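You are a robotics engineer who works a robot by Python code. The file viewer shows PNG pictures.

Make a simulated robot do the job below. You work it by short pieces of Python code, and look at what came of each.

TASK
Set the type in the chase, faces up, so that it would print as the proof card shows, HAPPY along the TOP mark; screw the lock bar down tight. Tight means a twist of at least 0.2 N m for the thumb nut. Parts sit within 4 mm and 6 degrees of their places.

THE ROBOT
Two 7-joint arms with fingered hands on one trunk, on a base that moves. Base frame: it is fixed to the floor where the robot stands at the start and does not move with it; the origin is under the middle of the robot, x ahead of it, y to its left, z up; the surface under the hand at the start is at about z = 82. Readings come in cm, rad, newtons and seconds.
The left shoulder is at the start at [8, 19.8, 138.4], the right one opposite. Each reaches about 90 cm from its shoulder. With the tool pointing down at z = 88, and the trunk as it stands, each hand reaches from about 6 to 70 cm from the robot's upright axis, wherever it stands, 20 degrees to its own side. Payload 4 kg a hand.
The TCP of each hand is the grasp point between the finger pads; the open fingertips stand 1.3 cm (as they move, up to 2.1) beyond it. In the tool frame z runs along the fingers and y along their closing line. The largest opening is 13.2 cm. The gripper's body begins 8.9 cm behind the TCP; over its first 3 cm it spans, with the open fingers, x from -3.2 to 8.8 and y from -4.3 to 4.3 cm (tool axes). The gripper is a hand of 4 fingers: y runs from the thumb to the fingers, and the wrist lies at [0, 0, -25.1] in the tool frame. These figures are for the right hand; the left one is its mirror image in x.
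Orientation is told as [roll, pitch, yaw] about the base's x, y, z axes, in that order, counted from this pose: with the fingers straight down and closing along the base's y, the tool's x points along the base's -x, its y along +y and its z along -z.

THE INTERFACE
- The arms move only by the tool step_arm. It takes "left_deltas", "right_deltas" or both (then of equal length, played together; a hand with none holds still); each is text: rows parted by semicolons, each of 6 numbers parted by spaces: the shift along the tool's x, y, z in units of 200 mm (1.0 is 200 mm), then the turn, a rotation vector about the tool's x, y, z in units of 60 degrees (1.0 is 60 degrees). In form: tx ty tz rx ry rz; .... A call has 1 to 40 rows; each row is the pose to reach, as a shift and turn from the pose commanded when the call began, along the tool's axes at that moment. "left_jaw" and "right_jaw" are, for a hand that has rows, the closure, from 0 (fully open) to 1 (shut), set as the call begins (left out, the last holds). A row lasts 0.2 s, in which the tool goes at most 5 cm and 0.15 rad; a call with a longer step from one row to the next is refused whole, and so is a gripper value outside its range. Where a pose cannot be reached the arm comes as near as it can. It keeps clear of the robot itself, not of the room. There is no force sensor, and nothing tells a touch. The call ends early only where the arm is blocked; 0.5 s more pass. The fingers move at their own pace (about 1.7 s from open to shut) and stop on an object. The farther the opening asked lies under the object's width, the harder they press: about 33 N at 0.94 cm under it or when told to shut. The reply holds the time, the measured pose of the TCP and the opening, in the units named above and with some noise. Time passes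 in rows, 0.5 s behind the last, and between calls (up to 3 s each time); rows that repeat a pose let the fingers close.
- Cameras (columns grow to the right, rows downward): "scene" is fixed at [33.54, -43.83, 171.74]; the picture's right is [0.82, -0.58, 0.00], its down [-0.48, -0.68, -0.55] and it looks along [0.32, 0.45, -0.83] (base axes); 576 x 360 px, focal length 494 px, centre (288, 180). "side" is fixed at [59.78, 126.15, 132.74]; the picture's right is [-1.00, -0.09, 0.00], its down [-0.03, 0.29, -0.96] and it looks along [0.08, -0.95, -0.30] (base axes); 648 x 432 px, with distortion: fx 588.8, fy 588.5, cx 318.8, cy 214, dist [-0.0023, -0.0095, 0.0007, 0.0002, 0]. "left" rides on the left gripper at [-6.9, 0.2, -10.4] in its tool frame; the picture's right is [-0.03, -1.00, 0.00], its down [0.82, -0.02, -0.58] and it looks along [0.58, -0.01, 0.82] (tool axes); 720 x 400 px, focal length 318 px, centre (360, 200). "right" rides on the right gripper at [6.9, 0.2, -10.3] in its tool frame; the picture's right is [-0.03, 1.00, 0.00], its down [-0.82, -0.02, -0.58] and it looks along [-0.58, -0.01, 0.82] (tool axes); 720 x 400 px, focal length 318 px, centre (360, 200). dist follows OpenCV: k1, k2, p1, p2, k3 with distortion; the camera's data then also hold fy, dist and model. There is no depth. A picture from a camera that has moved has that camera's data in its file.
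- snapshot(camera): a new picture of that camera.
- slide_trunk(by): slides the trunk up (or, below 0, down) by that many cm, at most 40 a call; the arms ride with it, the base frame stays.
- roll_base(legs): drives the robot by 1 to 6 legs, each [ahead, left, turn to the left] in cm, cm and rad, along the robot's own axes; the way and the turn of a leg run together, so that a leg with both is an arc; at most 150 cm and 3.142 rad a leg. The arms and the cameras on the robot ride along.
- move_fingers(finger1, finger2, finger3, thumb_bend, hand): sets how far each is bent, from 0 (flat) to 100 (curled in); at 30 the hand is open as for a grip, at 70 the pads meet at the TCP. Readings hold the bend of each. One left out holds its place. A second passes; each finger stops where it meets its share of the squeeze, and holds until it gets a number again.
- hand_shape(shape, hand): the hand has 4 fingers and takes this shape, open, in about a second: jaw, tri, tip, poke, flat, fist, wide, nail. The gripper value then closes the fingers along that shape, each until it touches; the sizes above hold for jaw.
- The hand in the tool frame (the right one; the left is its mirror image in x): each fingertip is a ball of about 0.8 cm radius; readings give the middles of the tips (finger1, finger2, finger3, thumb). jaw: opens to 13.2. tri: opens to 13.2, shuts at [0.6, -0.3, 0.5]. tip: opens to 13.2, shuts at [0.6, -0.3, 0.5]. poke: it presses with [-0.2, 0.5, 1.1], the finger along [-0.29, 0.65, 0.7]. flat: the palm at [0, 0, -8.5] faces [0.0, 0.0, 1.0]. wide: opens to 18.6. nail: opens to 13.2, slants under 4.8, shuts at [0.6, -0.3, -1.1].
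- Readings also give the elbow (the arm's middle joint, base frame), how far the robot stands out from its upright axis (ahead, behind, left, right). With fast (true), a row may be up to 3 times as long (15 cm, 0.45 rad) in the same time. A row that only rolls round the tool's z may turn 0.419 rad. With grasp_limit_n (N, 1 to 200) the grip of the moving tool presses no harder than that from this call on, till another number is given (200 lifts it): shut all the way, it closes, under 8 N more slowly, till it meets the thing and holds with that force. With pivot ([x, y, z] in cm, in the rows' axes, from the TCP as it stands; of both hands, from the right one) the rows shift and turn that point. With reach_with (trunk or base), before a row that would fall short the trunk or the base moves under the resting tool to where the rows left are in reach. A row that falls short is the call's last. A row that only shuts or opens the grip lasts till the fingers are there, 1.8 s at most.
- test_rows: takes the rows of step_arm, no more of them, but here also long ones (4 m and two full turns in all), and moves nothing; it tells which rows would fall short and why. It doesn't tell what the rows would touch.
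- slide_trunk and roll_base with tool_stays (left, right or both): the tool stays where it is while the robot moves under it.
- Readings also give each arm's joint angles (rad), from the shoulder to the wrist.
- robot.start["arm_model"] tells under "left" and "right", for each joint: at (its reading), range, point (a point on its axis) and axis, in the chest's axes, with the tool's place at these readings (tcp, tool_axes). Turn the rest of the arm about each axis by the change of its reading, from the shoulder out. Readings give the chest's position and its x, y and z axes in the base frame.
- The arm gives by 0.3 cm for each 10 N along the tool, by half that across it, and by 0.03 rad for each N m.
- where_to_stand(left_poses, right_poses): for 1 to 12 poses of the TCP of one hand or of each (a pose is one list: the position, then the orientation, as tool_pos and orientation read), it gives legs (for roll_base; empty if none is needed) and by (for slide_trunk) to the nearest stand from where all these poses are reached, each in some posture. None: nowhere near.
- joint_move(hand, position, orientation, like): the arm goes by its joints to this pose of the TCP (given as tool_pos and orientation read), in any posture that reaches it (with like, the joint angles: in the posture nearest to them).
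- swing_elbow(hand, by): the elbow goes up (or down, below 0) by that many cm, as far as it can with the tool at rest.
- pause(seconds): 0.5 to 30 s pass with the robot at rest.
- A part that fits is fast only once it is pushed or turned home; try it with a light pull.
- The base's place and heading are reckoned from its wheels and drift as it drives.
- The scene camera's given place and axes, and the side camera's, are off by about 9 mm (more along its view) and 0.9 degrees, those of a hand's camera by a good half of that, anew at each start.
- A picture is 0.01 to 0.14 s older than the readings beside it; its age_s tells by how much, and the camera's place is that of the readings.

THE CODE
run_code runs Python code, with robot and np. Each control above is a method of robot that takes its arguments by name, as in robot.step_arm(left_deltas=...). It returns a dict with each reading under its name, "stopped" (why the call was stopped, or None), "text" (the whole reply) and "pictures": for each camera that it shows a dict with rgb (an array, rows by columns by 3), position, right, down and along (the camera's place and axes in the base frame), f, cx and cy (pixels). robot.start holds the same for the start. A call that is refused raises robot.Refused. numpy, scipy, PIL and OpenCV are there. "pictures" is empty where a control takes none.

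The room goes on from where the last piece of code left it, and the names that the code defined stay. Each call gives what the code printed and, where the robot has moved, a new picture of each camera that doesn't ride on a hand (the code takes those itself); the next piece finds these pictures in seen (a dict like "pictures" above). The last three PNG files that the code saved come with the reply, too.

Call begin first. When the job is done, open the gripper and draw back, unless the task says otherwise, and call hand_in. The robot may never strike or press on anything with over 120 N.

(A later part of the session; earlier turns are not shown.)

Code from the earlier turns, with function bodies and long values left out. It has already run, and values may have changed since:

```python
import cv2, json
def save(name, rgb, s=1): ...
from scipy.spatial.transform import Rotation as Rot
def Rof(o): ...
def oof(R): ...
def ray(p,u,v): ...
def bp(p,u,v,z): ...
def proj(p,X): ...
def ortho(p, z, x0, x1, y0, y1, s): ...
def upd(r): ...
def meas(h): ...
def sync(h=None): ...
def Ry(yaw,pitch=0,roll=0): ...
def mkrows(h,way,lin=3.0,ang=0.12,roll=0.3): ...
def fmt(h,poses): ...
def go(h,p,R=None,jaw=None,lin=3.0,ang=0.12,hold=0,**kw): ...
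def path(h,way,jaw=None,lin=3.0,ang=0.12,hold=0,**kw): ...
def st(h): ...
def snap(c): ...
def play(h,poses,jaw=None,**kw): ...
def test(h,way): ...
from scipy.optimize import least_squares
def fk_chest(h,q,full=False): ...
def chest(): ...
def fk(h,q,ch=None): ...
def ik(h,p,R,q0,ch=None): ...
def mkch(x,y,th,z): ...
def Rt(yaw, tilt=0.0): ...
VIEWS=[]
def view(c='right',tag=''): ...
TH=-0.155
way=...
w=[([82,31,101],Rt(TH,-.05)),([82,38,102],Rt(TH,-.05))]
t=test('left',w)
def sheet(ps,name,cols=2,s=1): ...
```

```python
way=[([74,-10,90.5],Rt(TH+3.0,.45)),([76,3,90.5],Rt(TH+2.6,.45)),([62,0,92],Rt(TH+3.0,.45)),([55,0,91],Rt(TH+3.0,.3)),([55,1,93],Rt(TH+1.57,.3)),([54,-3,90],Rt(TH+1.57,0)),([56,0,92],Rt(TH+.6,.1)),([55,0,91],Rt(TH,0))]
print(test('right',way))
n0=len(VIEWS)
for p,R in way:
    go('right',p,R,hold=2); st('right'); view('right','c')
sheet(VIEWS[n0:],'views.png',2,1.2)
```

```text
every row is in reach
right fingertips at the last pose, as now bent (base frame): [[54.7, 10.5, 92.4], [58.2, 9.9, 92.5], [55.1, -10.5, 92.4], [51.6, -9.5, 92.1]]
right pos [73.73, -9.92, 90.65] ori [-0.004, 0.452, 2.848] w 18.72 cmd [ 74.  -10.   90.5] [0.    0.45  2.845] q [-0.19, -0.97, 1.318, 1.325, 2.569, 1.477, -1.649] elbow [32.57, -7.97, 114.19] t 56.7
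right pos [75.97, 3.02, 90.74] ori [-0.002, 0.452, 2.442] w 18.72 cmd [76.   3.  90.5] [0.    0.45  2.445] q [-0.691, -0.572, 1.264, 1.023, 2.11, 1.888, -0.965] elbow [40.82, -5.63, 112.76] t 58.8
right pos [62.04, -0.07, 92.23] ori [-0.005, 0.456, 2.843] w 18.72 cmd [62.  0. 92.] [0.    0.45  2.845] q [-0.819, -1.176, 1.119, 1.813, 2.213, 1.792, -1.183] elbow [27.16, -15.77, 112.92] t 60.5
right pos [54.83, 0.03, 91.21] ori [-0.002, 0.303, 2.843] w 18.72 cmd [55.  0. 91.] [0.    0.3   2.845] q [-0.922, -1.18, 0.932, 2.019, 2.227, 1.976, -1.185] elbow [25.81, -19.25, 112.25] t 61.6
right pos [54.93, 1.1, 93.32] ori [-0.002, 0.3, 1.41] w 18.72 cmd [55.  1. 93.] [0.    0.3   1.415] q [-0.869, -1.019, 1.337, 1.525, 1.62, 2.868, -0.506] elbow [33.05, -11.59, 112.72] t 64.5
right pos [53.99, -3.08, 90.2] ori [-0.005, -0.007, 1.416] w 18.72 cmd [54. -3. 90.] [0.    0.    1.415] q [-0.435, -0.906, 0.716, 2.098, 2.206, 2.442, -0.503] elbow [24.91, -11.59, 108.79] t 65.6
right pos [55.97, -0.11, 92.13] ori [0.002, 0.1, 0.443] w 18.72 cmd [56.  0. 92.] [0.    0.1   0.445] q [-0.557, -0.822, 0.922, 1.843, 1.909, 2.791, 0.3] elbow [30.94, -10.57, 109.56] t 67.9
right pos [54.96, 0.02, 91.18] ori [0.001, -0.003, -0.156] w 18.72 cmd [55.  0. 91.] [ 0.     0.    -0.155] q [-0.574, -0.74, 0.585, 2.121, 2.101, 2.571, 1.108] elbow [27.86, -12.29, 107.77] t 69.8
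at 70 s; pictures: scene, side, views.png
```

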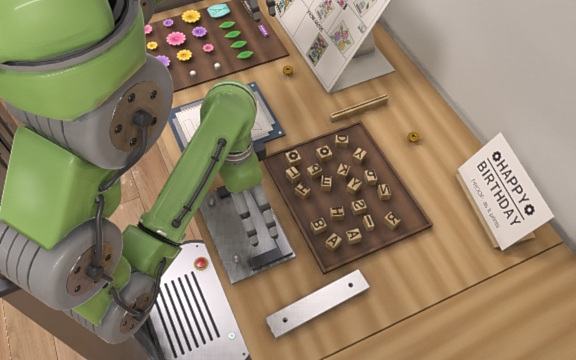

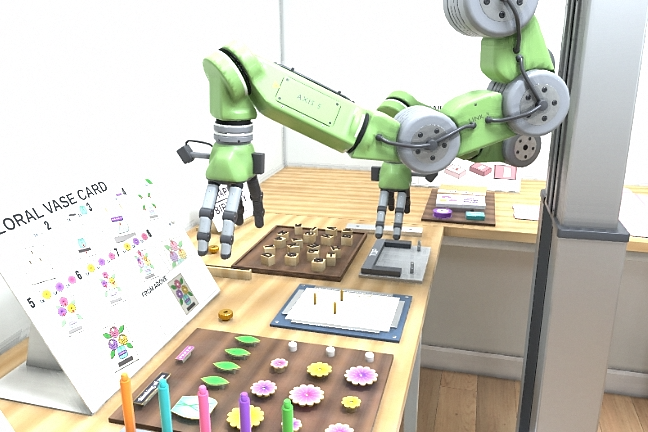

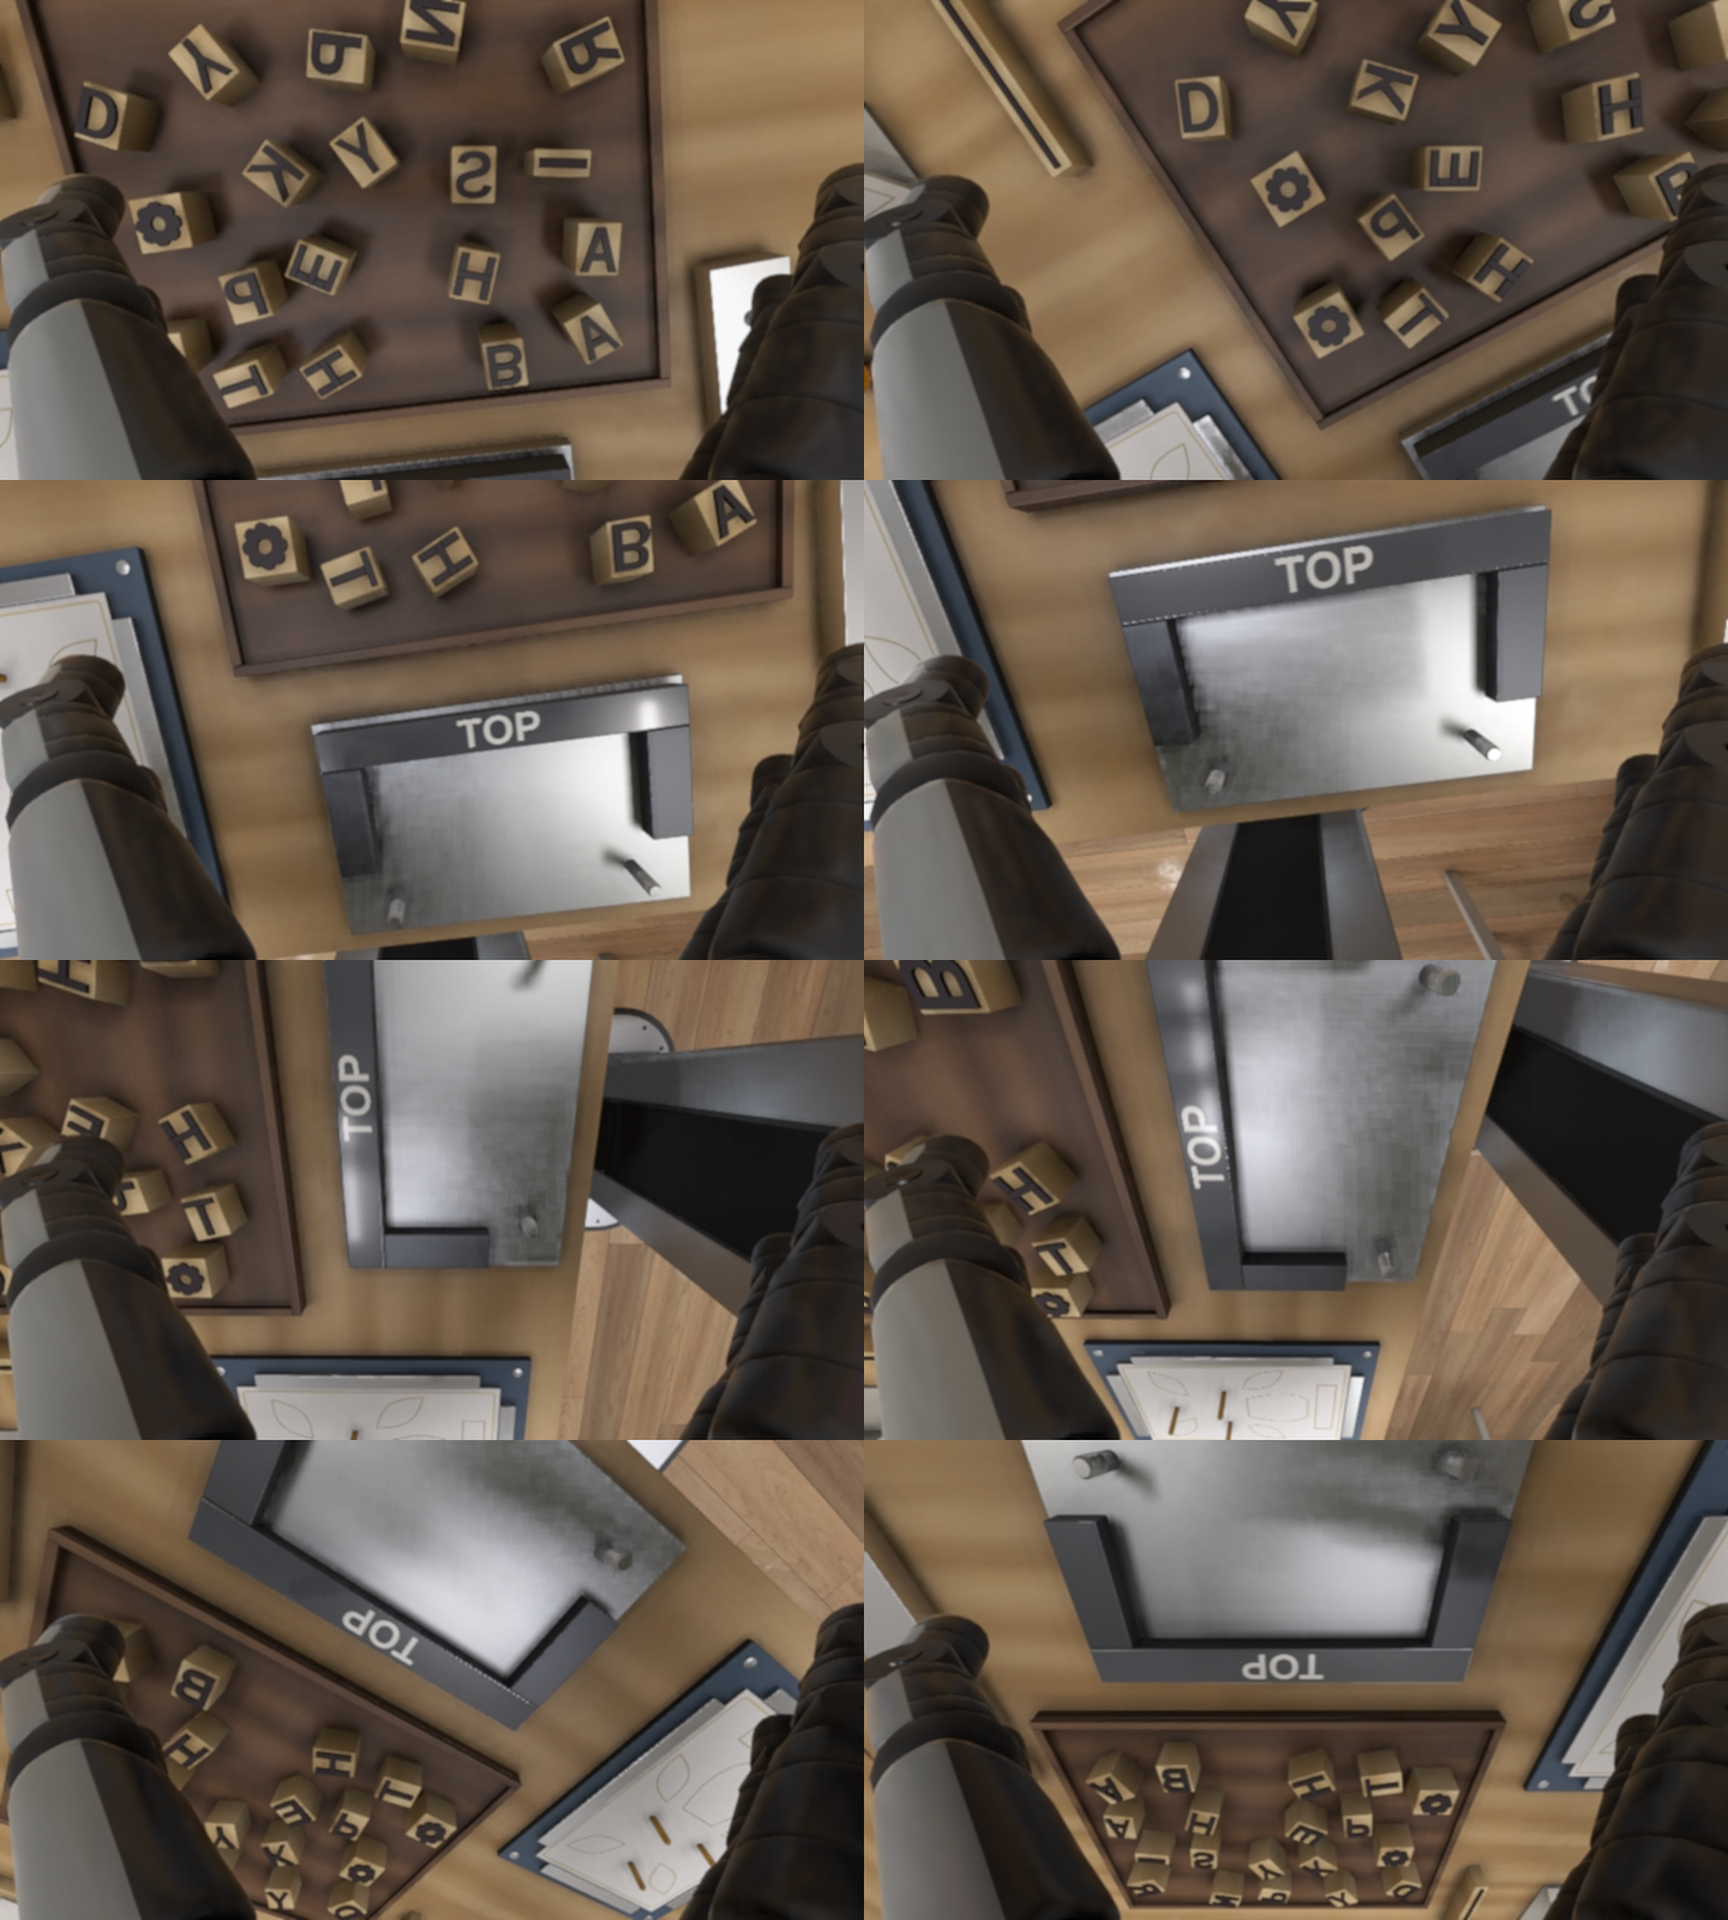

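```python
import pickle
pickle.dump(VIEWS,open('views.pkl','wb'))
def grid(img,x0,x1,y0,y1,s,step=2):
    img=img.copy()
    for x in np.arange(np.ceil(x0/step)*step,x1,step):
        v=int((x1-x)*s); cv2.line(img,(0,v),(12,v),(0,255,255),1); cv2.putText(img,'%g'%x,(14,v+4),0,.4,(0,255,255),1)
    for y in np.arange(np.ceil(y0/step)*step,y1,step):
        u=int((y1-y)*s); cv2.line(img,(u,0),(u,12),(0,255,255),1); cv2.putText(img,'%g'%y,(u-8,24),0,.4,(0,255,255),1)
    return img
B=(60,88,-20,12)
sheet([grid(ortho(VIEWS[i],85,*B,25),*B,25) for i in (1,3,5,6)],'o.png',2)
```

```text
at 70 s; pictures: o.png
```

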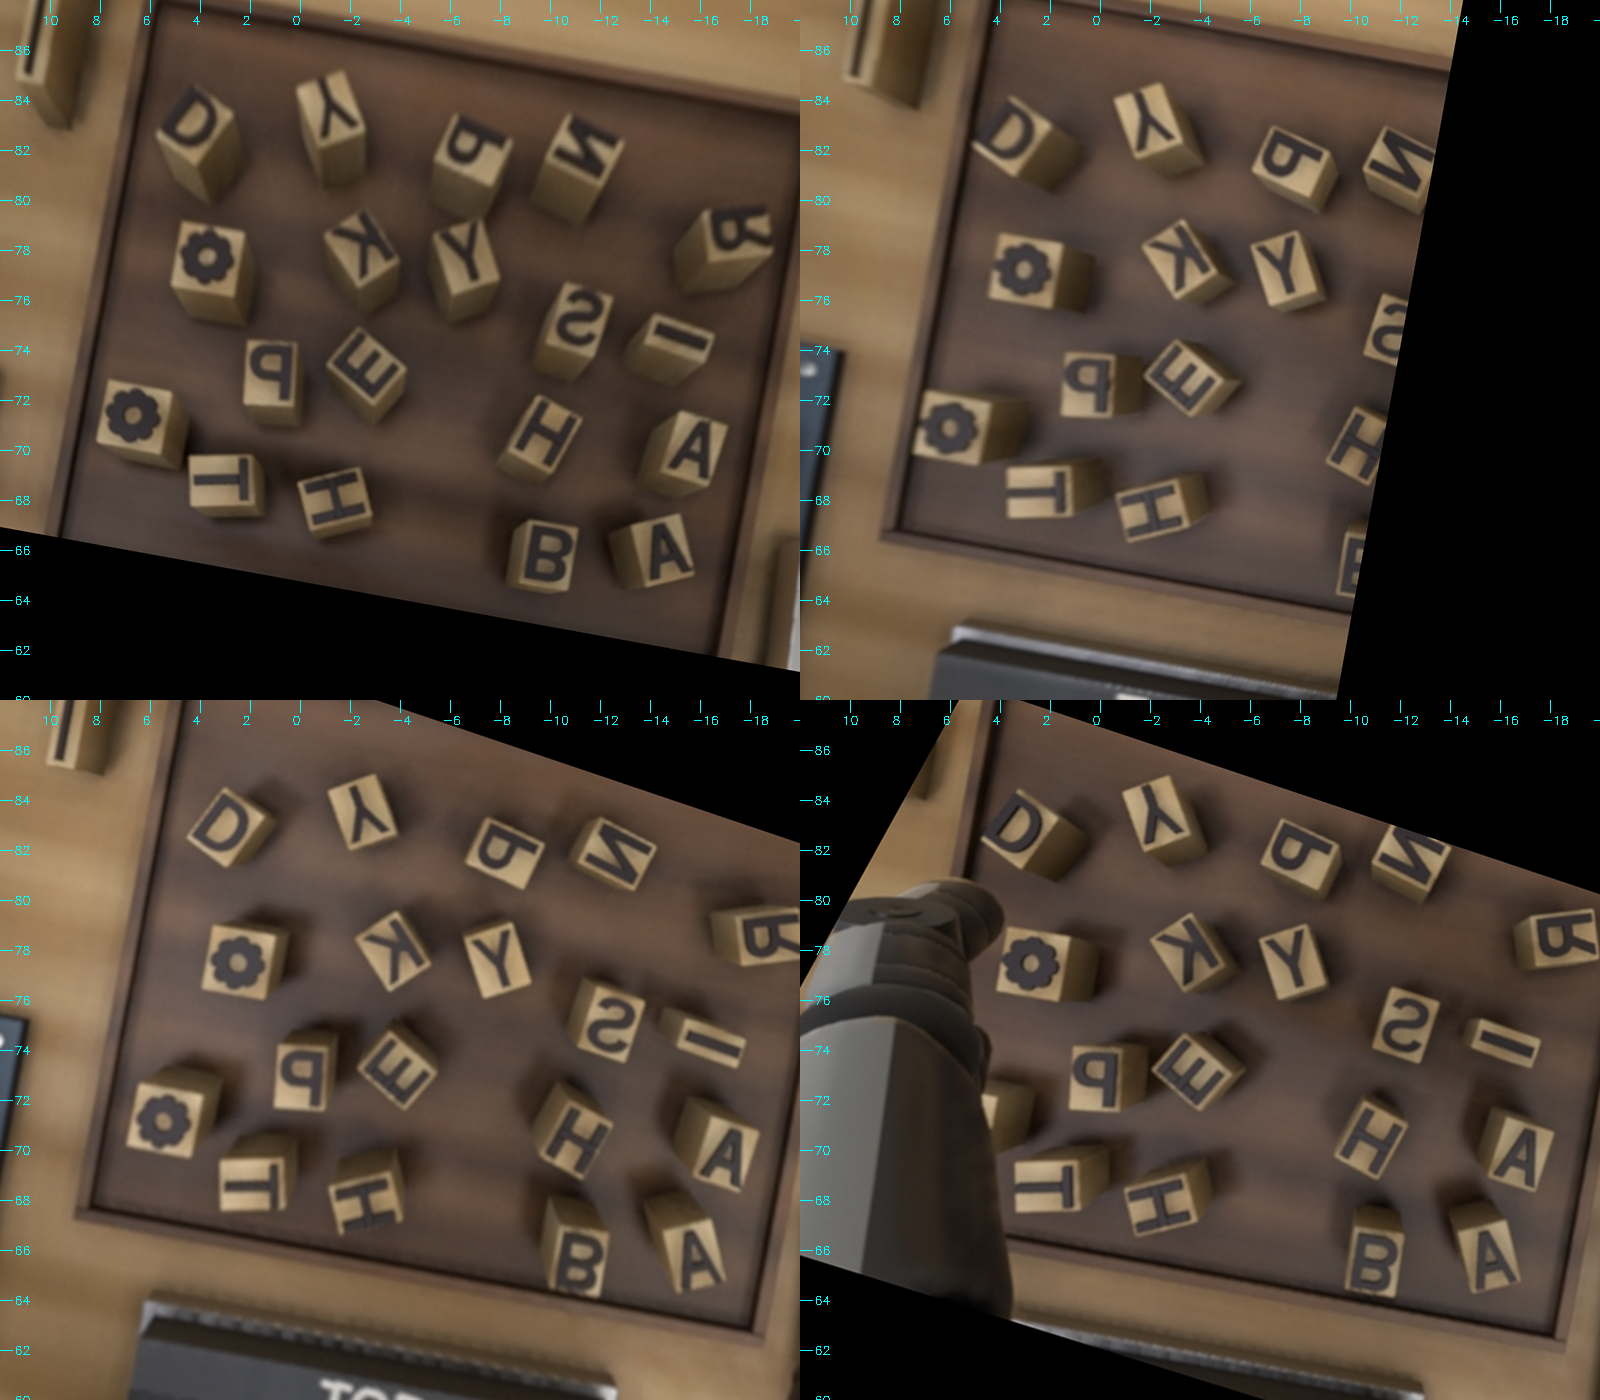

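```python
G0={'D':(83.0,3.0),'Y1':(83.5,-2.5),'P1':(81.9,-8.2),'N':(81.8,-12.8),'R':(78.5,-18.6),'F1':(77.5,2.5),'K':(78,-3.8),'Y2':(77.6,-7.9),'S':(75,-12.3),'I':(74.3,-16.4),
'P2':(73,-0.1),'E':(73.1,-3.9),'H1':(70.2,-11.1),'A1':(69.7,-16.9),'F2':(71.1,5.5),'T':(68.7,1.8),'H2':(67.7,-2.7),'B':(65.4,-11.2),'A2':(65.6,-15.9)}
DEL={'right':np.zeros(6),'left':np.zeros(6)}
def corr(p,d=None):
    if p.get('cam') not in DEL: return p
    d=DEL[p['cam']] if d is None else d
    M=np.array([p['right'],p['down'],p['along']]).T
    U,_,Vt=np.linalg.svd(M); M=U@Vt
    q=dict(p); q['position']=p['position']+M@d[:3]; M2=M@Rot.from_rotvec(d[3:6]).as_matrix()
    q['right'],q['down'],q['along']=M2.T; q['cam']=None
    if len(d)>6: q['f']=p['f']*(1+d[6])
    return q
def patch(p,c,z,hw,s=25,ang=0):
    n=int(round(hw*s)); a=np.arange(-n,n+1)/s
    A,Bq=np.meshgrid(-a,-a,indexing='ij')
    X=c[0]+A*np.cos(ang)-Bq*np.sin(ang); Y=c[1]+A*np.sin(ang)+Bq*np.cos(ang)
    uv=proj(p,np.stack([X,Y,np.full_like(X,z)],-1)).astype(np.float32)
    return cv2.remap(p['rgb'],uv[...,0],uv[...,1],cv2.INTER_CUBIC)
def feat(im):
    im=im.astype(np.float32); return im[...,0]*0.7+im[...,1]*0.6-im[...,2]*0.9
def match(tpl,p,c,z,rad,s=25):
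    hw=(tpl.shape[0]-1)/2/s
    big=patch(p,c,z,hw+rad,s); m=cv2.matchTemplate(feat(big),feat(tpl),cv2.TM_CCOEFF_NORMED)
    i,j=np.unravel_index(m.argmax(),m.shape); sc=m[i,j]; di=dj=0
    if 0<i<m.shape[0]-1 and 0<j<m.shape[1]-1:
        di=.5*(m[i-1,j]-m[i+1,j])/(m[i-1,j]-2*m[i,j]+m[i+1,j]); dj=.5*(m[i,j-1]-m[i,j+1])/(m[i,j-1]-2*m[i,j]+m[i,j+1])
    else: sc=0
    n=(m.shape[0]-1)/2
    return np.array([c[0]-(i+di-n)/s,c[1]-(j+dj-n)/s,z]),sc
def collect(P,refs,rad,views,thr=.8):
    obs=[]
    for k,X in P.items():
        tpl=patch(corr(VIEWS[refs[k]]),X,X[2],0.95)
        for vi in views:
            p=corr(VIEWS[vi]); uv=proj(p,X)
            if not(25<uv[0]<695 and 22<uv[1]<378) or (X-p['position'])@p['along']<1: continue
            Y,sc=match(tpl,p,X,X[2],rad)
            if sc>thr: obs.append((k,vi,proj(p,Y),sc))
    return obs
def BA(P,obs,fitf=False):
    ks=[k for k in P if sum(o[0]==k for o in obs)>=2]; obs=[o for o in obs if o[0] in ks]
    nd=7 if fitf else 6
    vs=sorted({o[1] for o in obs})
    def f(x):
        d=x[:nd]; X=x[nd:].reshape(-1,3); C={v:corr(VIEWS[v],d) for v in vs}
        return np.concatenate([proj(C[v],X[ks.index(k)])-uv for k,v,uv,sc in obs])
    x0=np.r_[DEL['right'][:6],[0]*(nd-6),np.concatenate([P[k] for k in ks])]
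    s=least_squares(f,x0,loss='soft_l1',f_scale=.7)
    e=s.fun.reshape(-1,2)
    return s.x[:nd],{k:s.x[nd+3*i:nd+3*i+3] for i,k in enumerate(ks)},e,obs
P={k:np.array([*v,85.]) for k,v in G0.items()}
refs={k:5 for k in P}; refs.update(R=6,B=8,A2=6,H1=6,S=6,I=6,A1=6,H2=8,T=8,F2=7)
obs=collect(P,refs,1.9,range(8)); print(len(obs))
d,P1,e,obs=BA(P,obs); print(d,np.sqrt((e**2).mean()),np.median(abs(e)))
for k in P1: print(k,np.round(P1[k],2),sum(o[0]==k for o in obs))
```

```text
123
[-0.4574658  -0.13800582  0.83378514  0.00398747 -0.00619557  0.00270648] 0.49166041098231733 0.34608033234064806
D [83.11  3.46 84.59] 8
Y1 [83.62 -1.93 84.56] 7
P1 [82.02 -7.52 84.57] 7
N [ 81.91 -12.05  84.58] 4
R [ 78.64 -17.93  84.61] 5
F1 [77.72  2.97 84.6 ] 8
K [78.19 -3.19 84.55] 8
Y2 [77.8  -7.21 84.58] 7
S [ 75.24 -11.74  84.59] 6
I [ 74.55 -15.76  84.58] 4
P2 [73.31  0.45 84.57] 8
E [73.39 -3.26 84.54] 8
H1 [ 70.53 -10.55  84.48] 6
A1 [ 70.05 -16.25  84.55] 4
F2 [71.67  5.85 84.55] 7
T [68.93  2.37 84.54] 8
H2 [67.91 -2.05 84.53] 8
B [ 65.61 -10.37  84.52] 5
A2 [ 66.06 -15.23  84.57] 5
at 70 s; pictures: none, as the robot has not moved
```

```python
DEL['right']=d[:6].copy(); P=P1
for it in range(2):
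    obs=collect(P,refs,.6,range(len(VIEWS)),.82)
    d,P,e,obs=BA(P,obs); DEL['right']=d[:6].copy(); print(len(obs),np.round(d,4),np.sqrt((e**2).mean()))
print('with f',np.round(BA(P,obs,True)[0],4))
for v in range(len(VIEWS)):
    m=[i for i,o in enumerate(obs) if o[1]==v]
    if m: print(v,len(m),np.round(e[m].mean(0),2),np.round(e[m].std(0),2))
print({k:np.round(v,2).tolist() for k,v in P.items()})
def circ(img,p,X,r,s,col=(0,255,0)):
    # outline of a sphere
    o=p['position']; a=X-o; D=np.linalg.norm(a); a=a/D; u=np.cross(a,[0.3,0.2,1]); u/=np.linalg.norm(u); v=np.cross(a,u)
    t=np.linspace(0,2*np.pi,60)[:,None]; rr=r*np.sqrt(1-(r/D)**2); c=o+a*(D-r*r/D)
    uv=proj(p,c+rr*(np.cos(t)*u+np.sin(t)*v))
    cv2.polylines(img,[np.round((uv+OFF)*s*16).astype(np.int32)],True,col,1,cv2.LINE_AA,4)
OFF=0.5
def up(rgb,s): return cv2.resize(rgb,None,fx=s,fy=s,interpolation=cv2.INTER_CUBIC)
go('right',[52,0,96],Rt(TH+1.57,0))
r=upd(robot.move_fingers(finger1=62,thumb_bend=62,finger2=62,finger3=62,hand='right')); r=upd(robot.pause(seconds=1)); print(r['right_fingertips'])
p=view('right','tips'); pc=corr(p); img=up(p['rgb'],5); T,R=meas('right')
for tp in r['right_fingertips']:
    circ(img,pc,T+R@np.array(tp),0.8,5); circ(img,p,T+R@np.array(tp),0.8,5,(255,0,0))
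save('tips.png',img[400:1400,1100:2700])
```

```text
158 [-4.272e-01 -1.776e-01  6.108e-01 -1.200e-03 -7.000e-03 -5.000e-04] 0.6570485406142991
158 [-4.350e-01 -1.892e-01  6.011e-01 -1.900e-03 -6.600e-03 -5.000e-04] 0.6583874919206629
with f [-4.197e-01 -1.670e-01  8.427e-01  1.000e-04 -7.400e-03 -5.000e-04
 -9.700e-03]
0 19 [-0.27 -0.83] [0.18 0.21]
1 19 [0.24 0.25] [0.2  0.27]
2 14 [-0.29 -0.23] [0.27 0.21]
3 12 [1.4  0.29] [0.33 0.16]
4 15 [ 0.12 -0.52] [0.24 0.3 ]
5 18 [-0.66  0.21] [0.34 0.3 ]
6 17 [ 0.63 -0.56] [0.44 0.24]
7 10 [-0.15  0.52] [0.46 0.56]
8 5 [-0.82  0.99] [0.53 0.08]
10 3 [-0.82  1.52] [0.26 0.65]
11 2 [ 0.22 -0.96] [0.08 0.33]
12 10 [-0.74  0.04] [0.33 0.24]
13 14 [0.36 0.84] [0.29 0.29]
{'D': [83.01, 3.62, 84.75], 'Y1': [83.6, -1.76, 84.76], 'P1': [82.02, -7.37, 84.74], 'N': [81.96, -12.0, 84.76], 'R': [78.68, -18.08, 84.76], 'F1': [77.65, 3.1, 84.73], 'K': [78.16, -3.03, 84.69], 'Y2': [77.78, -7.07, 84.68], 'S': [75.25, -11.79, 84.75], 'I': [74.55, -15.86, 84.76], 'P2': [73.25, 0.58, 84.69], 'E': [73.36, -3.13, 84.67], 'H1': [70.54, -10.61, 84.64], 'A1': [70.02, -16.42, 84.68], 'F2': [71.57, 5.97, 84.66], 'T': [68.86, 2.58, 84.69], 'H2': [67.85, -1.88, 84.67], 'B': [65.54, -10.26, 84.64], 'A2': [66.03, -15.33, 84.74]}
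[[1.81, 2.17, 0.58], [-1.75, 2.18, 0.53], [-1.79, -2.77, 0.95], [1.85, -2.08, 0.53]]
at 75 s; pictures: scene, side, tips.png
```

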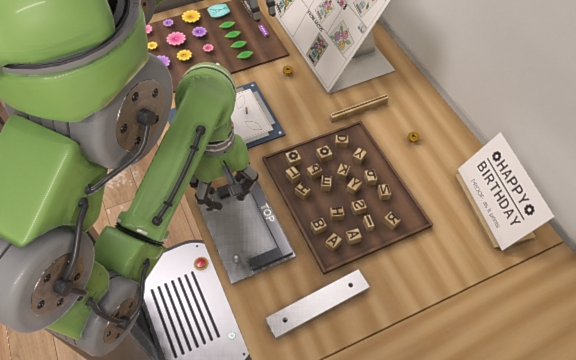

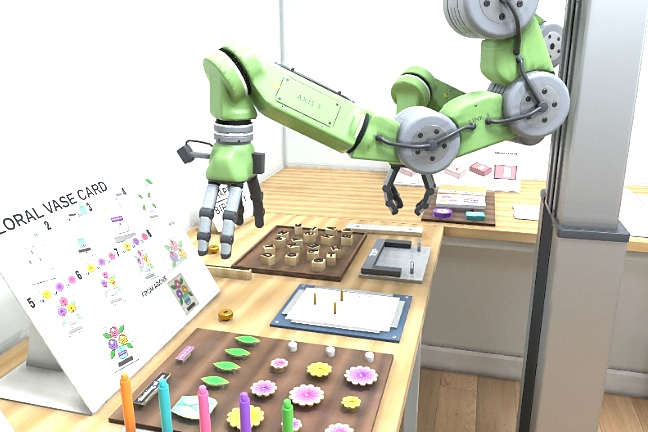

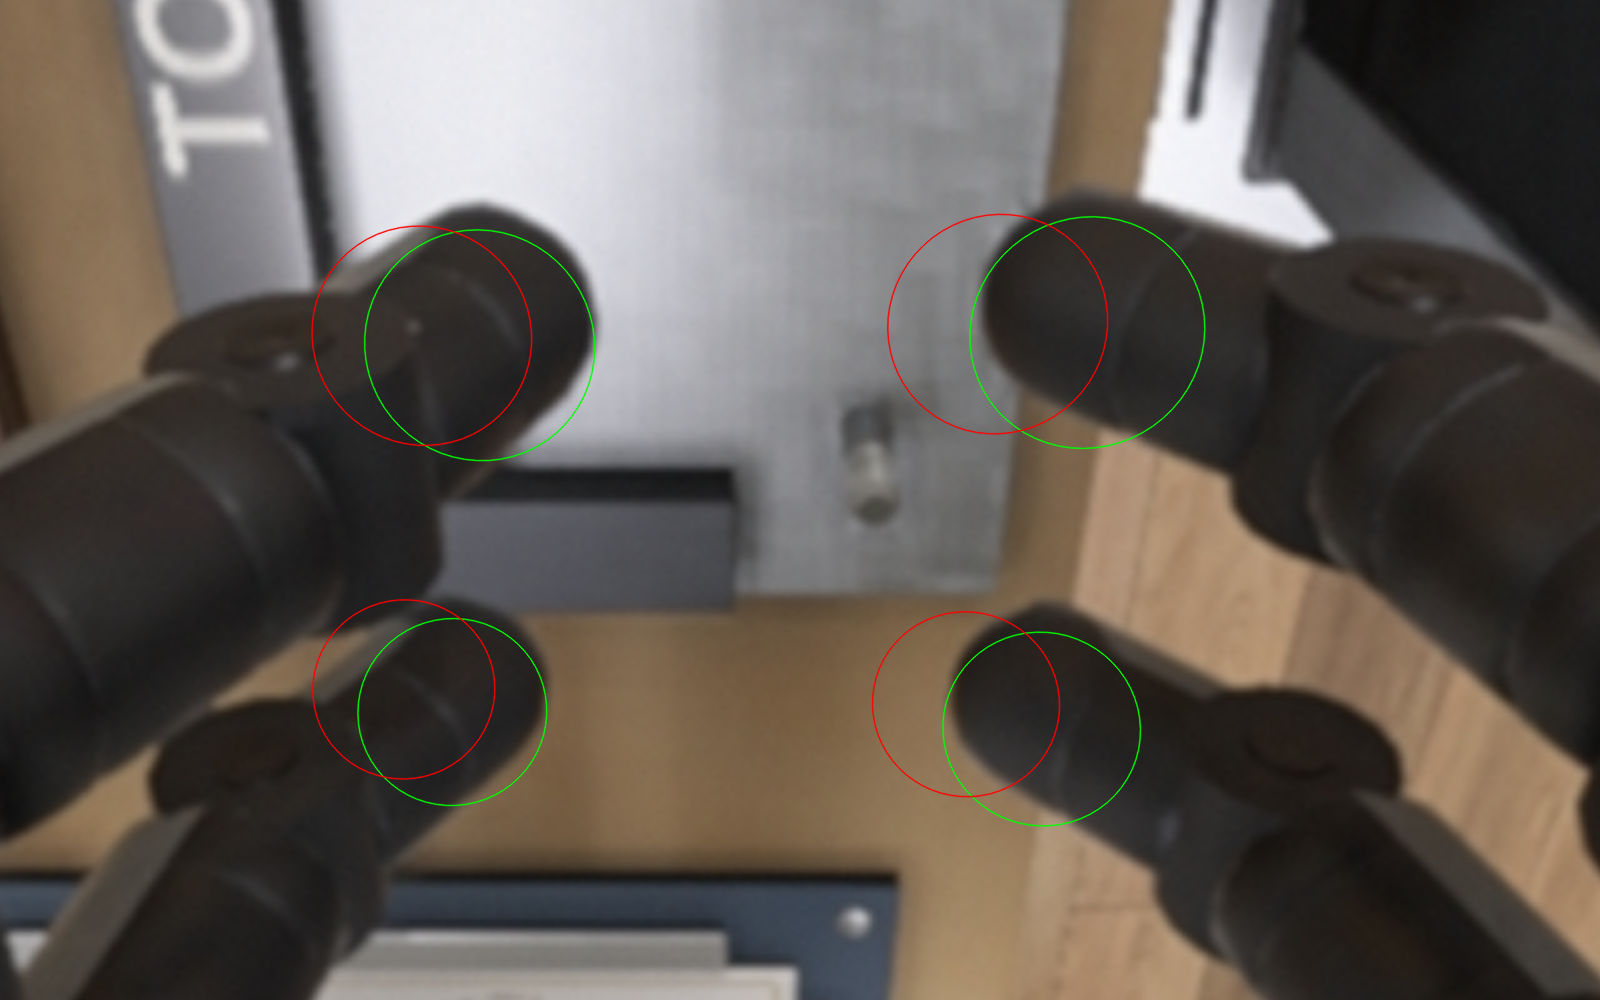

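```python
ptip=VIEWS[-1]; Tt,Rtt=ptip['tool']
TIPOBS=[((1.8,2.13,.52),(1098,304)),((-1.8,2.14,.52),(1048,698)),((-1.8,-2.77,.95),(454,690)),((1.8,-2.1,.52),(481,320))]
TIPOBS=[(Tt+Rtt@np.array(a),np.array([(b[0]+1100)/5-.5,(b[1]+400)/5-.5])) for a,b in TIPOBS]
def perturb(p,w):
    q=dict(p); Rw=Rot.from_rotvec(w[3:]).as_matrix(); c=p['tool'][0]
    q['position']=c+Rw@(p['position']-c)+w[:3]
    for k in('right','down','along'): q[k]=Rw@p[k]
    return q
def BA2(P,obs,wt=1.0):
    ks=[k for k in P if sum(o[0]==k for o in obs)>=2]; obs=[o for o in obs if o[0] in ks]
    vs=sorted({o[1] for o in obs}); nv=len(vs)
    ki=np.array([ks.index(o[0]) for o in obs]); vi=np.array([vs.index(o[1]) for o in obs]); UV=np.array([o[2] for o in obs])
    def f(x):
        d=x[:6]; W=x[6:6+6*nv].reshape(-1,6); X=x[6+6*nv:].reshape(-1,3); e=np.zeros_like(UV)
        for j,v in enumerate(vs):
            m=vi==j; e[m]=proj(corr(perturb(VIEWS[v],W[j]),d),X[ki[m]])-UV[m]
        pc=corr(ptip,d)
        et=np.concatenate([proj(pc,a)-b for a,b in TIPOBS])
        return np.r_[e.ravel()/.35,(W/np.array([.04]*3+[.002]*3)).ravel(),wt*et/1.2]
    x0=np.r_[DEL['right'][:6],np.zeros(6*nv),np.concatenate([P[k] for k in ks])]
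    s=least_squares(f,x0,loss='soft_l1',f_scale=2)
    cov=np.linalg.inv(s.jac.T@s.jac)
    print('d',np.round(s.x[:6],4),'sd',np.round(np.sqrt(np.diag(cov)[:6]),4),'rms',np.sqrt((s.fun[:2*len(obs)]**2).mean())*.35,'tips',np.round(s.fun[-8:]*1.2/max(wt,1e-9),1))
    W=s.x[6:6+6*nv].reshape(-1,6); print('W rms',np.round(np.sqrt((W**2).mean(0)),4))
    return s.x[:6],{k:s.x[6+6*nv+3*i:6+6*nv+3*i+3] for i,k in enumerate(ks)},dict(zip(vs,W))
d0,Pa,W=BA2(P,obs,1e-3); print(np.mean([v[2] for v in Pa.values()]))
d,Pb,W=BA2(P,obs,1); print(np.mean([v[2] for v in Pb.values()]))
print({k:np.round(v,2).tolist() for k,v in Pb.items()})
```

```text
d [-5.832e-01 -1.022e-01  5.185e-01  3.000e-04 -1.100e-03 -1.000e-03] sd [0.0315 0.0563 0.1086 0.0012 0.0012 0.0015] rms 0.12075421632035044 tips [-1.7  5.7 -1.4  5.6  1.7  3.   2.2  5.2]
W rms [0.0366 0.0357 0.0296 0.0009 0.0009 0.0009]
84.73775936891481
d [-0.569   0.0256  0.3849  0.0013 -0.0011 -0.0008] sd [0.0279 0.0343 0.0703 0.0012 0.0012 0.0015] rms 0.12276430409000555 tips [-3.   3.1 -2.3  2.6  1.8  0.2  2.3  2.6]
W rms [0.048  0.0343 0.033  0.0009 0.001  0.0008]
84.93408946459688
{'D': [82.98, 3.69, 84.92], 'Y1': [83.57, -1.7, 84.93], 'P1': [81.99, -7.33, 84.93], 'N': [81.93, -11.94, 84.94], 'R': [78.69, -18.06, 84.96], 'F1': [77.61, 3.14, 84.95], 'K': [78.12, -3.0, 84.92], 'Y2': [77.75, -7.05, 84.93], 'S': [75.23, -11.78, 84.95], 'I': [74.53, -15.87, 84.93], 'P2': [73.2, 0.6, 84.93], 'E': [73.32, -3.11, 84.92], 'H1': [70.51, -10.61, 84.93], 'A1': [70.0, -16.4, 84.93], 'F2': [71.51, 6.01, 84.94], 'T': [68.82, 2.61, 84.93], 'H2': [67.81, -1.87, 84.92], 'B': [65.52, -10.25, 84.91], 'A2': [66.0, -15.33, 84.98]}
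at 75 s; pictures: none, as the robot has not moved
```

```python
DEL['right']=d.copy(); P=Pb
WV=dict(W)
def cam(i):
    p=VIEWS[i]
    if i in WV: p=perturb(p,WV[i])
    return corr(p)
def zoom(i,u0,v0,u1,v1,s=4,gam=.7,ticks=True):
    im=up(VIEWS[i]['rgb'],s)[v0*s:v1*s,u0*s:u1*s]; im=(255*(im/255.)**gam).astype(np.uint8)
    if ticks:
        for u in range((u0//20+1)*20,u1,20):
            x=int((u+.5-u0)*s); cv2.line(im,(x,0),(x,8),(0,255,255),1); cv2.putText(im,str(u),(x-12,20),0,.4,(0,255,255),1)
        for v in range((v0//20+1)*20,v1,20):
            y=int((v+.5-v0)*s); cv2.line(im,(0,y),(8,y),(0,255,255),1); cv2.putText(im,str(v),(10,y+4),0,.4,(0,255,255),1)
    return im
save('a.png',zoom(9,190,0,590,290)); save('b.png',zoom(13,120,0,570,220)); save('c.png',zoom(8,240,150,600,400))
```

```text
at 75 s; pictures: a.png, b.png, c.png
```

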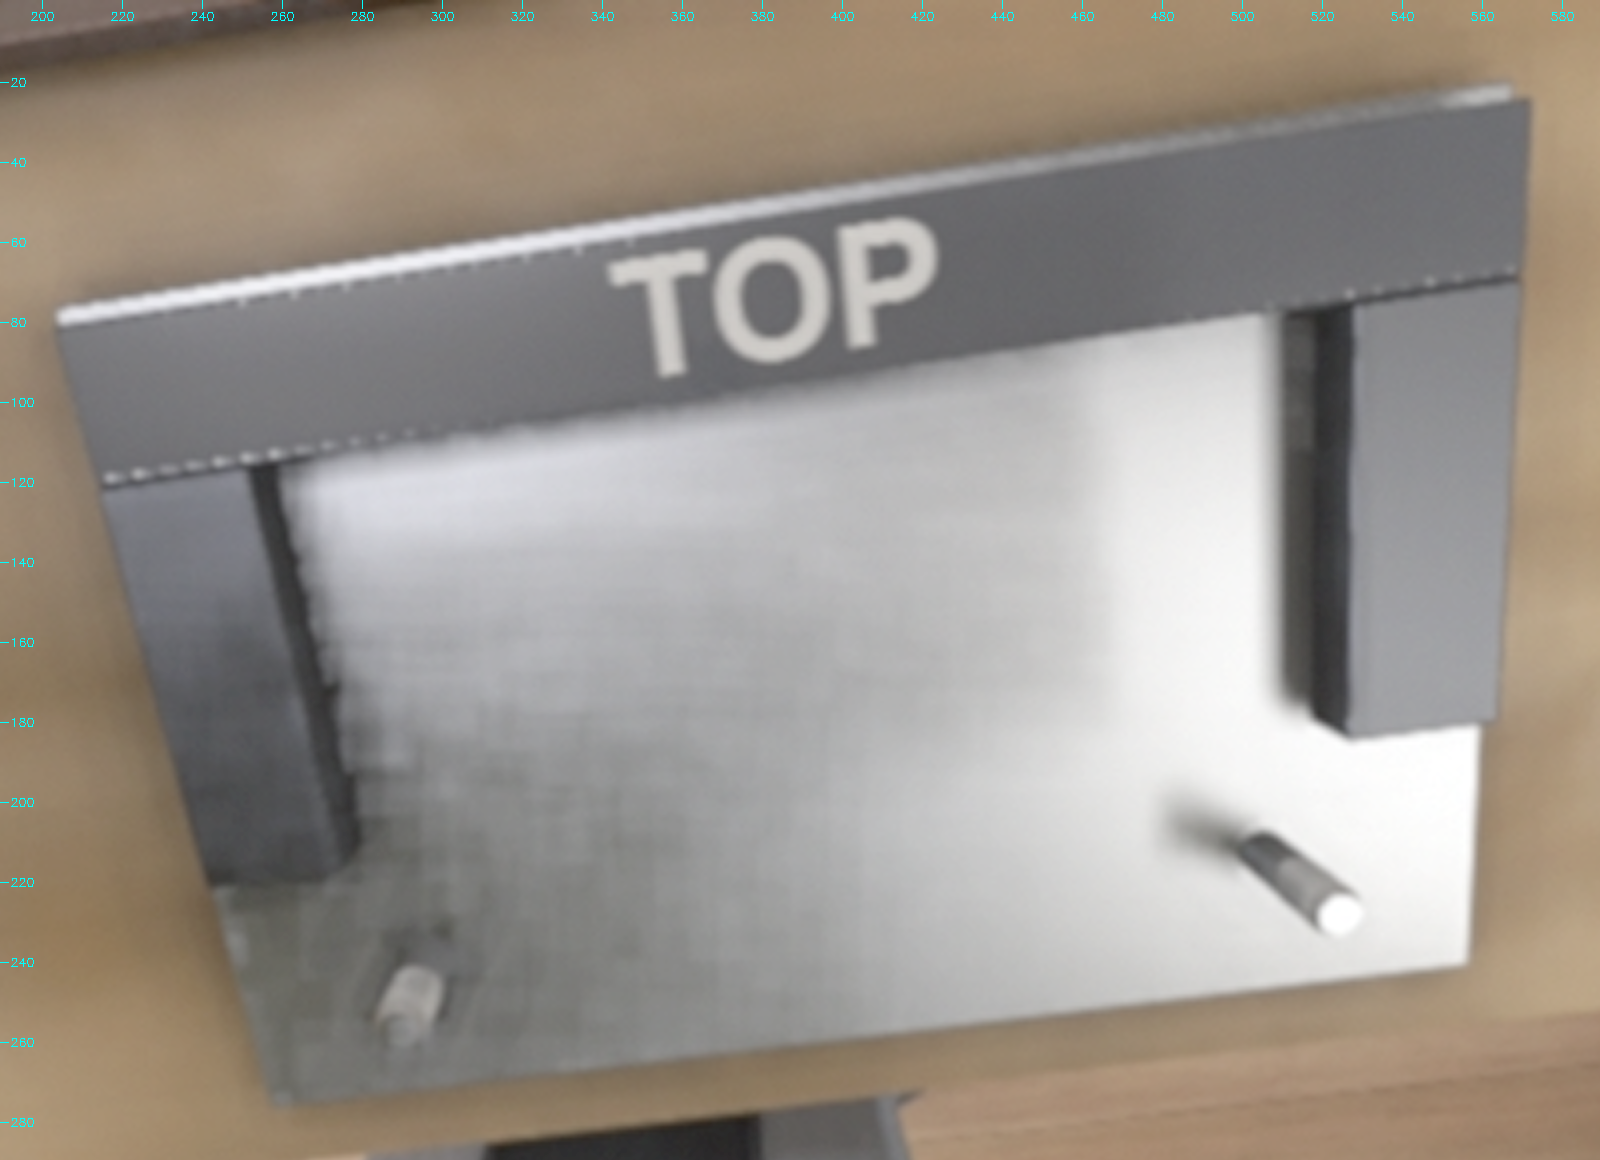

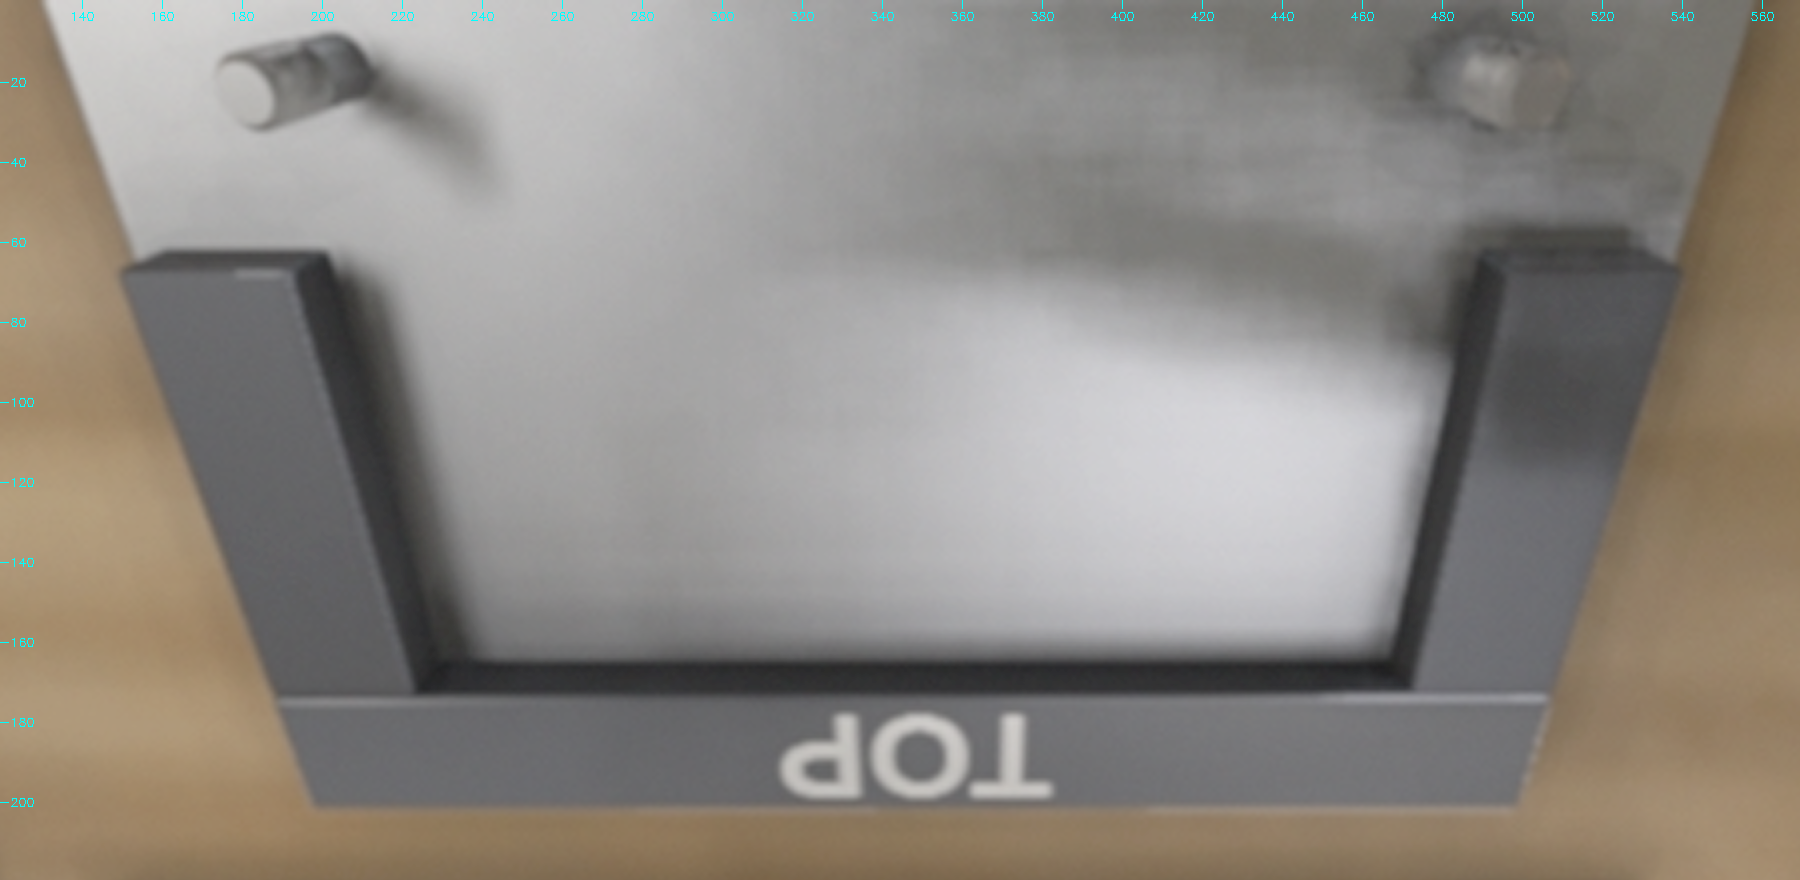

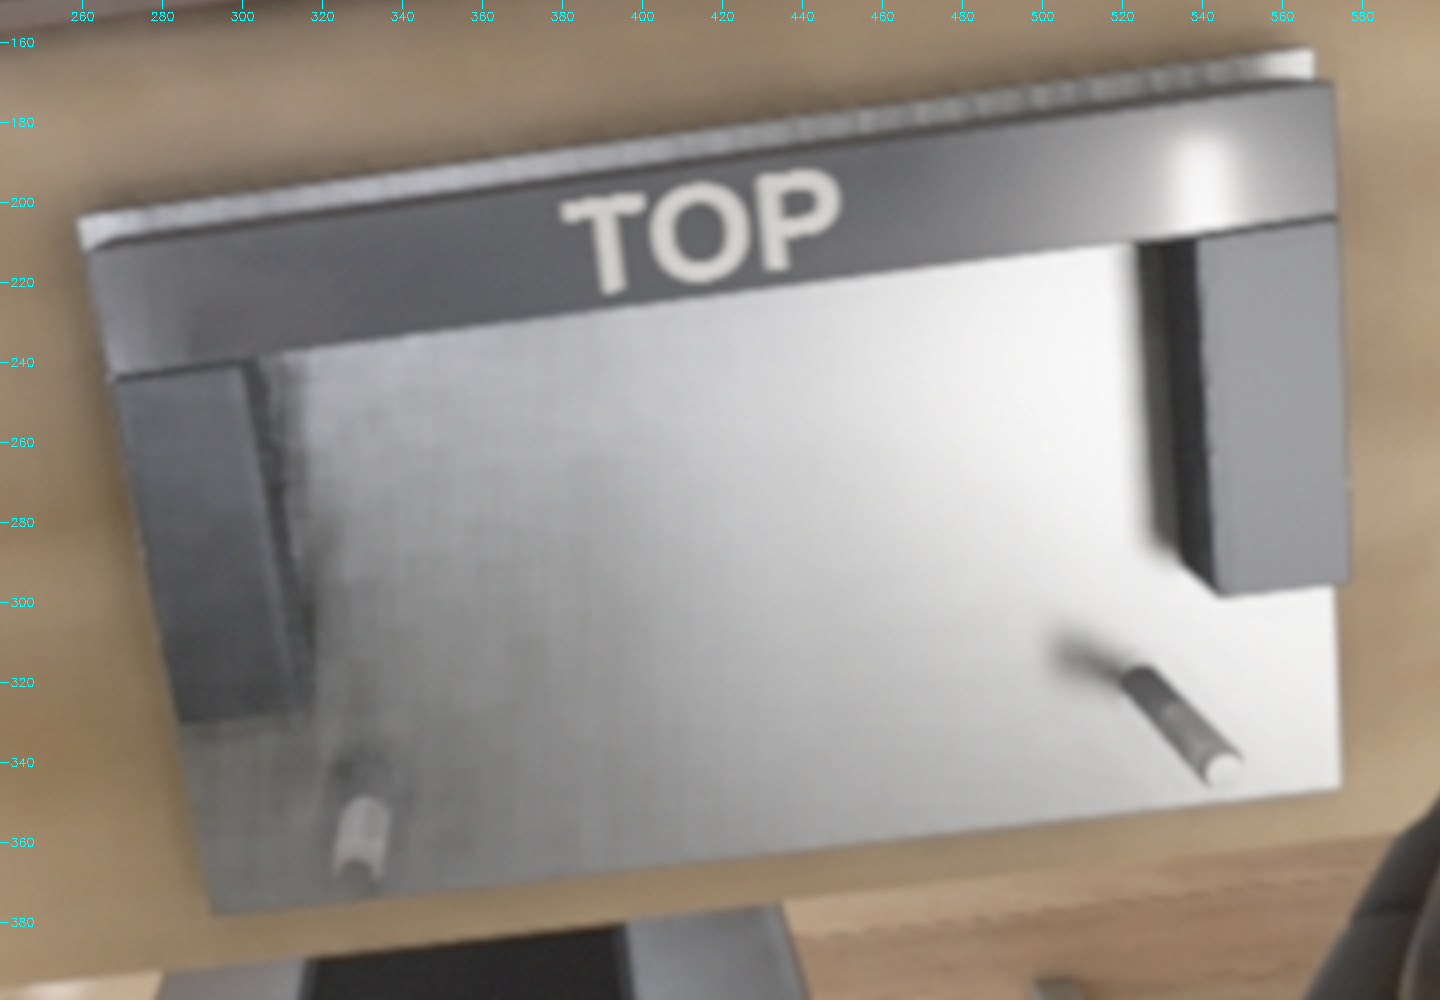

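```python
def tri(obs):
    A=np.zeros((3,3)); b=np.zeros(3); rs=[]
    for p,uv in obs:
        o,d=ray(p,*uv); d=d/np.linalg.norm(d); M=np.eye(3)-np.outer(d,d); A+=M; b+=M@o
    X=np.linalg.solve(A,b)
    return X,np.round([np.linalg.norm(proj(p,X)-uv) for p,uv in obs],1)
def zp(i,u0,v0,s=4): return lambda x,y:(cam(i),np.array([u0+x/s-.5,v0+y/s-.5]))
a=zp(9,190,0); b=zp(13,120,0); c=zp(8,240,150)
CH={'outTL':[a(57,326),b(1518,806),c(86,253)],'outTR':[a(1531,98),b(314,807),c(1333,82)],
'inTL':[a(247,466),b(1412,694),c(243,362)],'inTR':[a(1355,298),b(415,695),c(1197,237)],
'endRin':[a(1351,741),b(291,272),c(1221,599)],'endRout':[a(1498,720),b(121,270),c(1351,582)],'endLout':[a(211,886),b(1681,268),c(179,725)],
'endLin':[a(328,878),b(1507,268),c(297,712)],
'endRinbase':[a(1313,716),b(327,251),c(1179,561)],
'plateBR':[a(1468,963),c(1341,787)],'plateBL':[a(272,1107),c(213,915)],'plateTR':[a(1509,84),c(1312,48)],
'studRtop':[a(1339,914),b(246,92),c(1222,770)],'studRbase':[a(1262,850),b(341,66),c(1139,682)],'studLtop':[a(403,1030),b(1540,91),c(356,876)]}
CP={}
for k,v in CH.items():
    CP[k],e=tri(v); print(k,np.round(CP[k],2),e)
u=CP['outTL']-CP['outTR']; print(np.arctan2(u[1],u[0])-np.pi/2)
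TH=np.arctan2(u[1],u[0])-np.pi/2
O=(CP['inTL']+CP['inTR'])/2; EX=np.array([np.cos(TH),np.sin(TH),0]); EY=np.array([-np.sin(TH),np.cos(TH),0])
for k in CP: print(k,np.round([(CP[k]-O)@EX,(CP[k]-O)@EY,CP[k][2]],2))
```

```text
outTL [62.03  7.42 83.93] [2.3 1.1 1. ]
outTR [ 58.46 -12.18  83.96] [2.1 0.6 0.8]
inTL [59.5   5.64 83.95] [1.4 1.  0.4]
inTR [56.74 -9.61 83.99] [2.3 0.7 1.1]
endRin [50.58 -8.55 83.98] [1.6 1.3 0.5]
endRout [ 50.18 -10.7   83.92] [1.9 1.3 0.8]
endLout [53.74  8.92 83.87] [1.7 1.1 1. ]
endLin [53.34  6.88 83.93] [1.2 2.4 0.6]
endRinbase [50.61 -8.61 82.62] [1.5 0.4 1. ]
plateBR [ 45.87 -10.12  83.19] [1. 1.]
plateBL [49.2  10.29 82.54] [0.6 0.6]
plateTR [ 58.78 -12.66  82.82] [0.9 0.7]
studRtop [48.59 -7.39 85.32] [1.7 0.7 1. ]
studRbase [48.6  -7.4  82.66] [1.6 0.3 1.2]
studLtop [51.09  6.39 85.38] [2.3 1.8 1.1]
-0.17995879548729476
outTL [ 2.16  9.95 83.93]
outTR [ 2.16 -9.98 83.96]
inTL [-1.000e-02  7.750e+00  8.395e+01]
inTR [ 1.000e-02 -7.750e+00  8.399e+01]
endRin [-6.24 -7.81 83.98]
endRout [ -6.24 -10.    83.92]
endLout [-6.26  9.94 83.87]
endLin [-6.28  7.86 83.93]
endRinbase [-6.2  -7.87 82.62]
plateBR [-10.59 -10.2   83.19]
plateBL [-10.97  10.47  82.54]
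plateTR [  2.56 -10.39  82.82]
studRtop [-8.4  -7.02 85.32]
studRbase [-8.39 -7.03 82.66]
studLtop [-8.42  6.98 85.38]
at 75 s; pictures: none, as the robot has not moved
```

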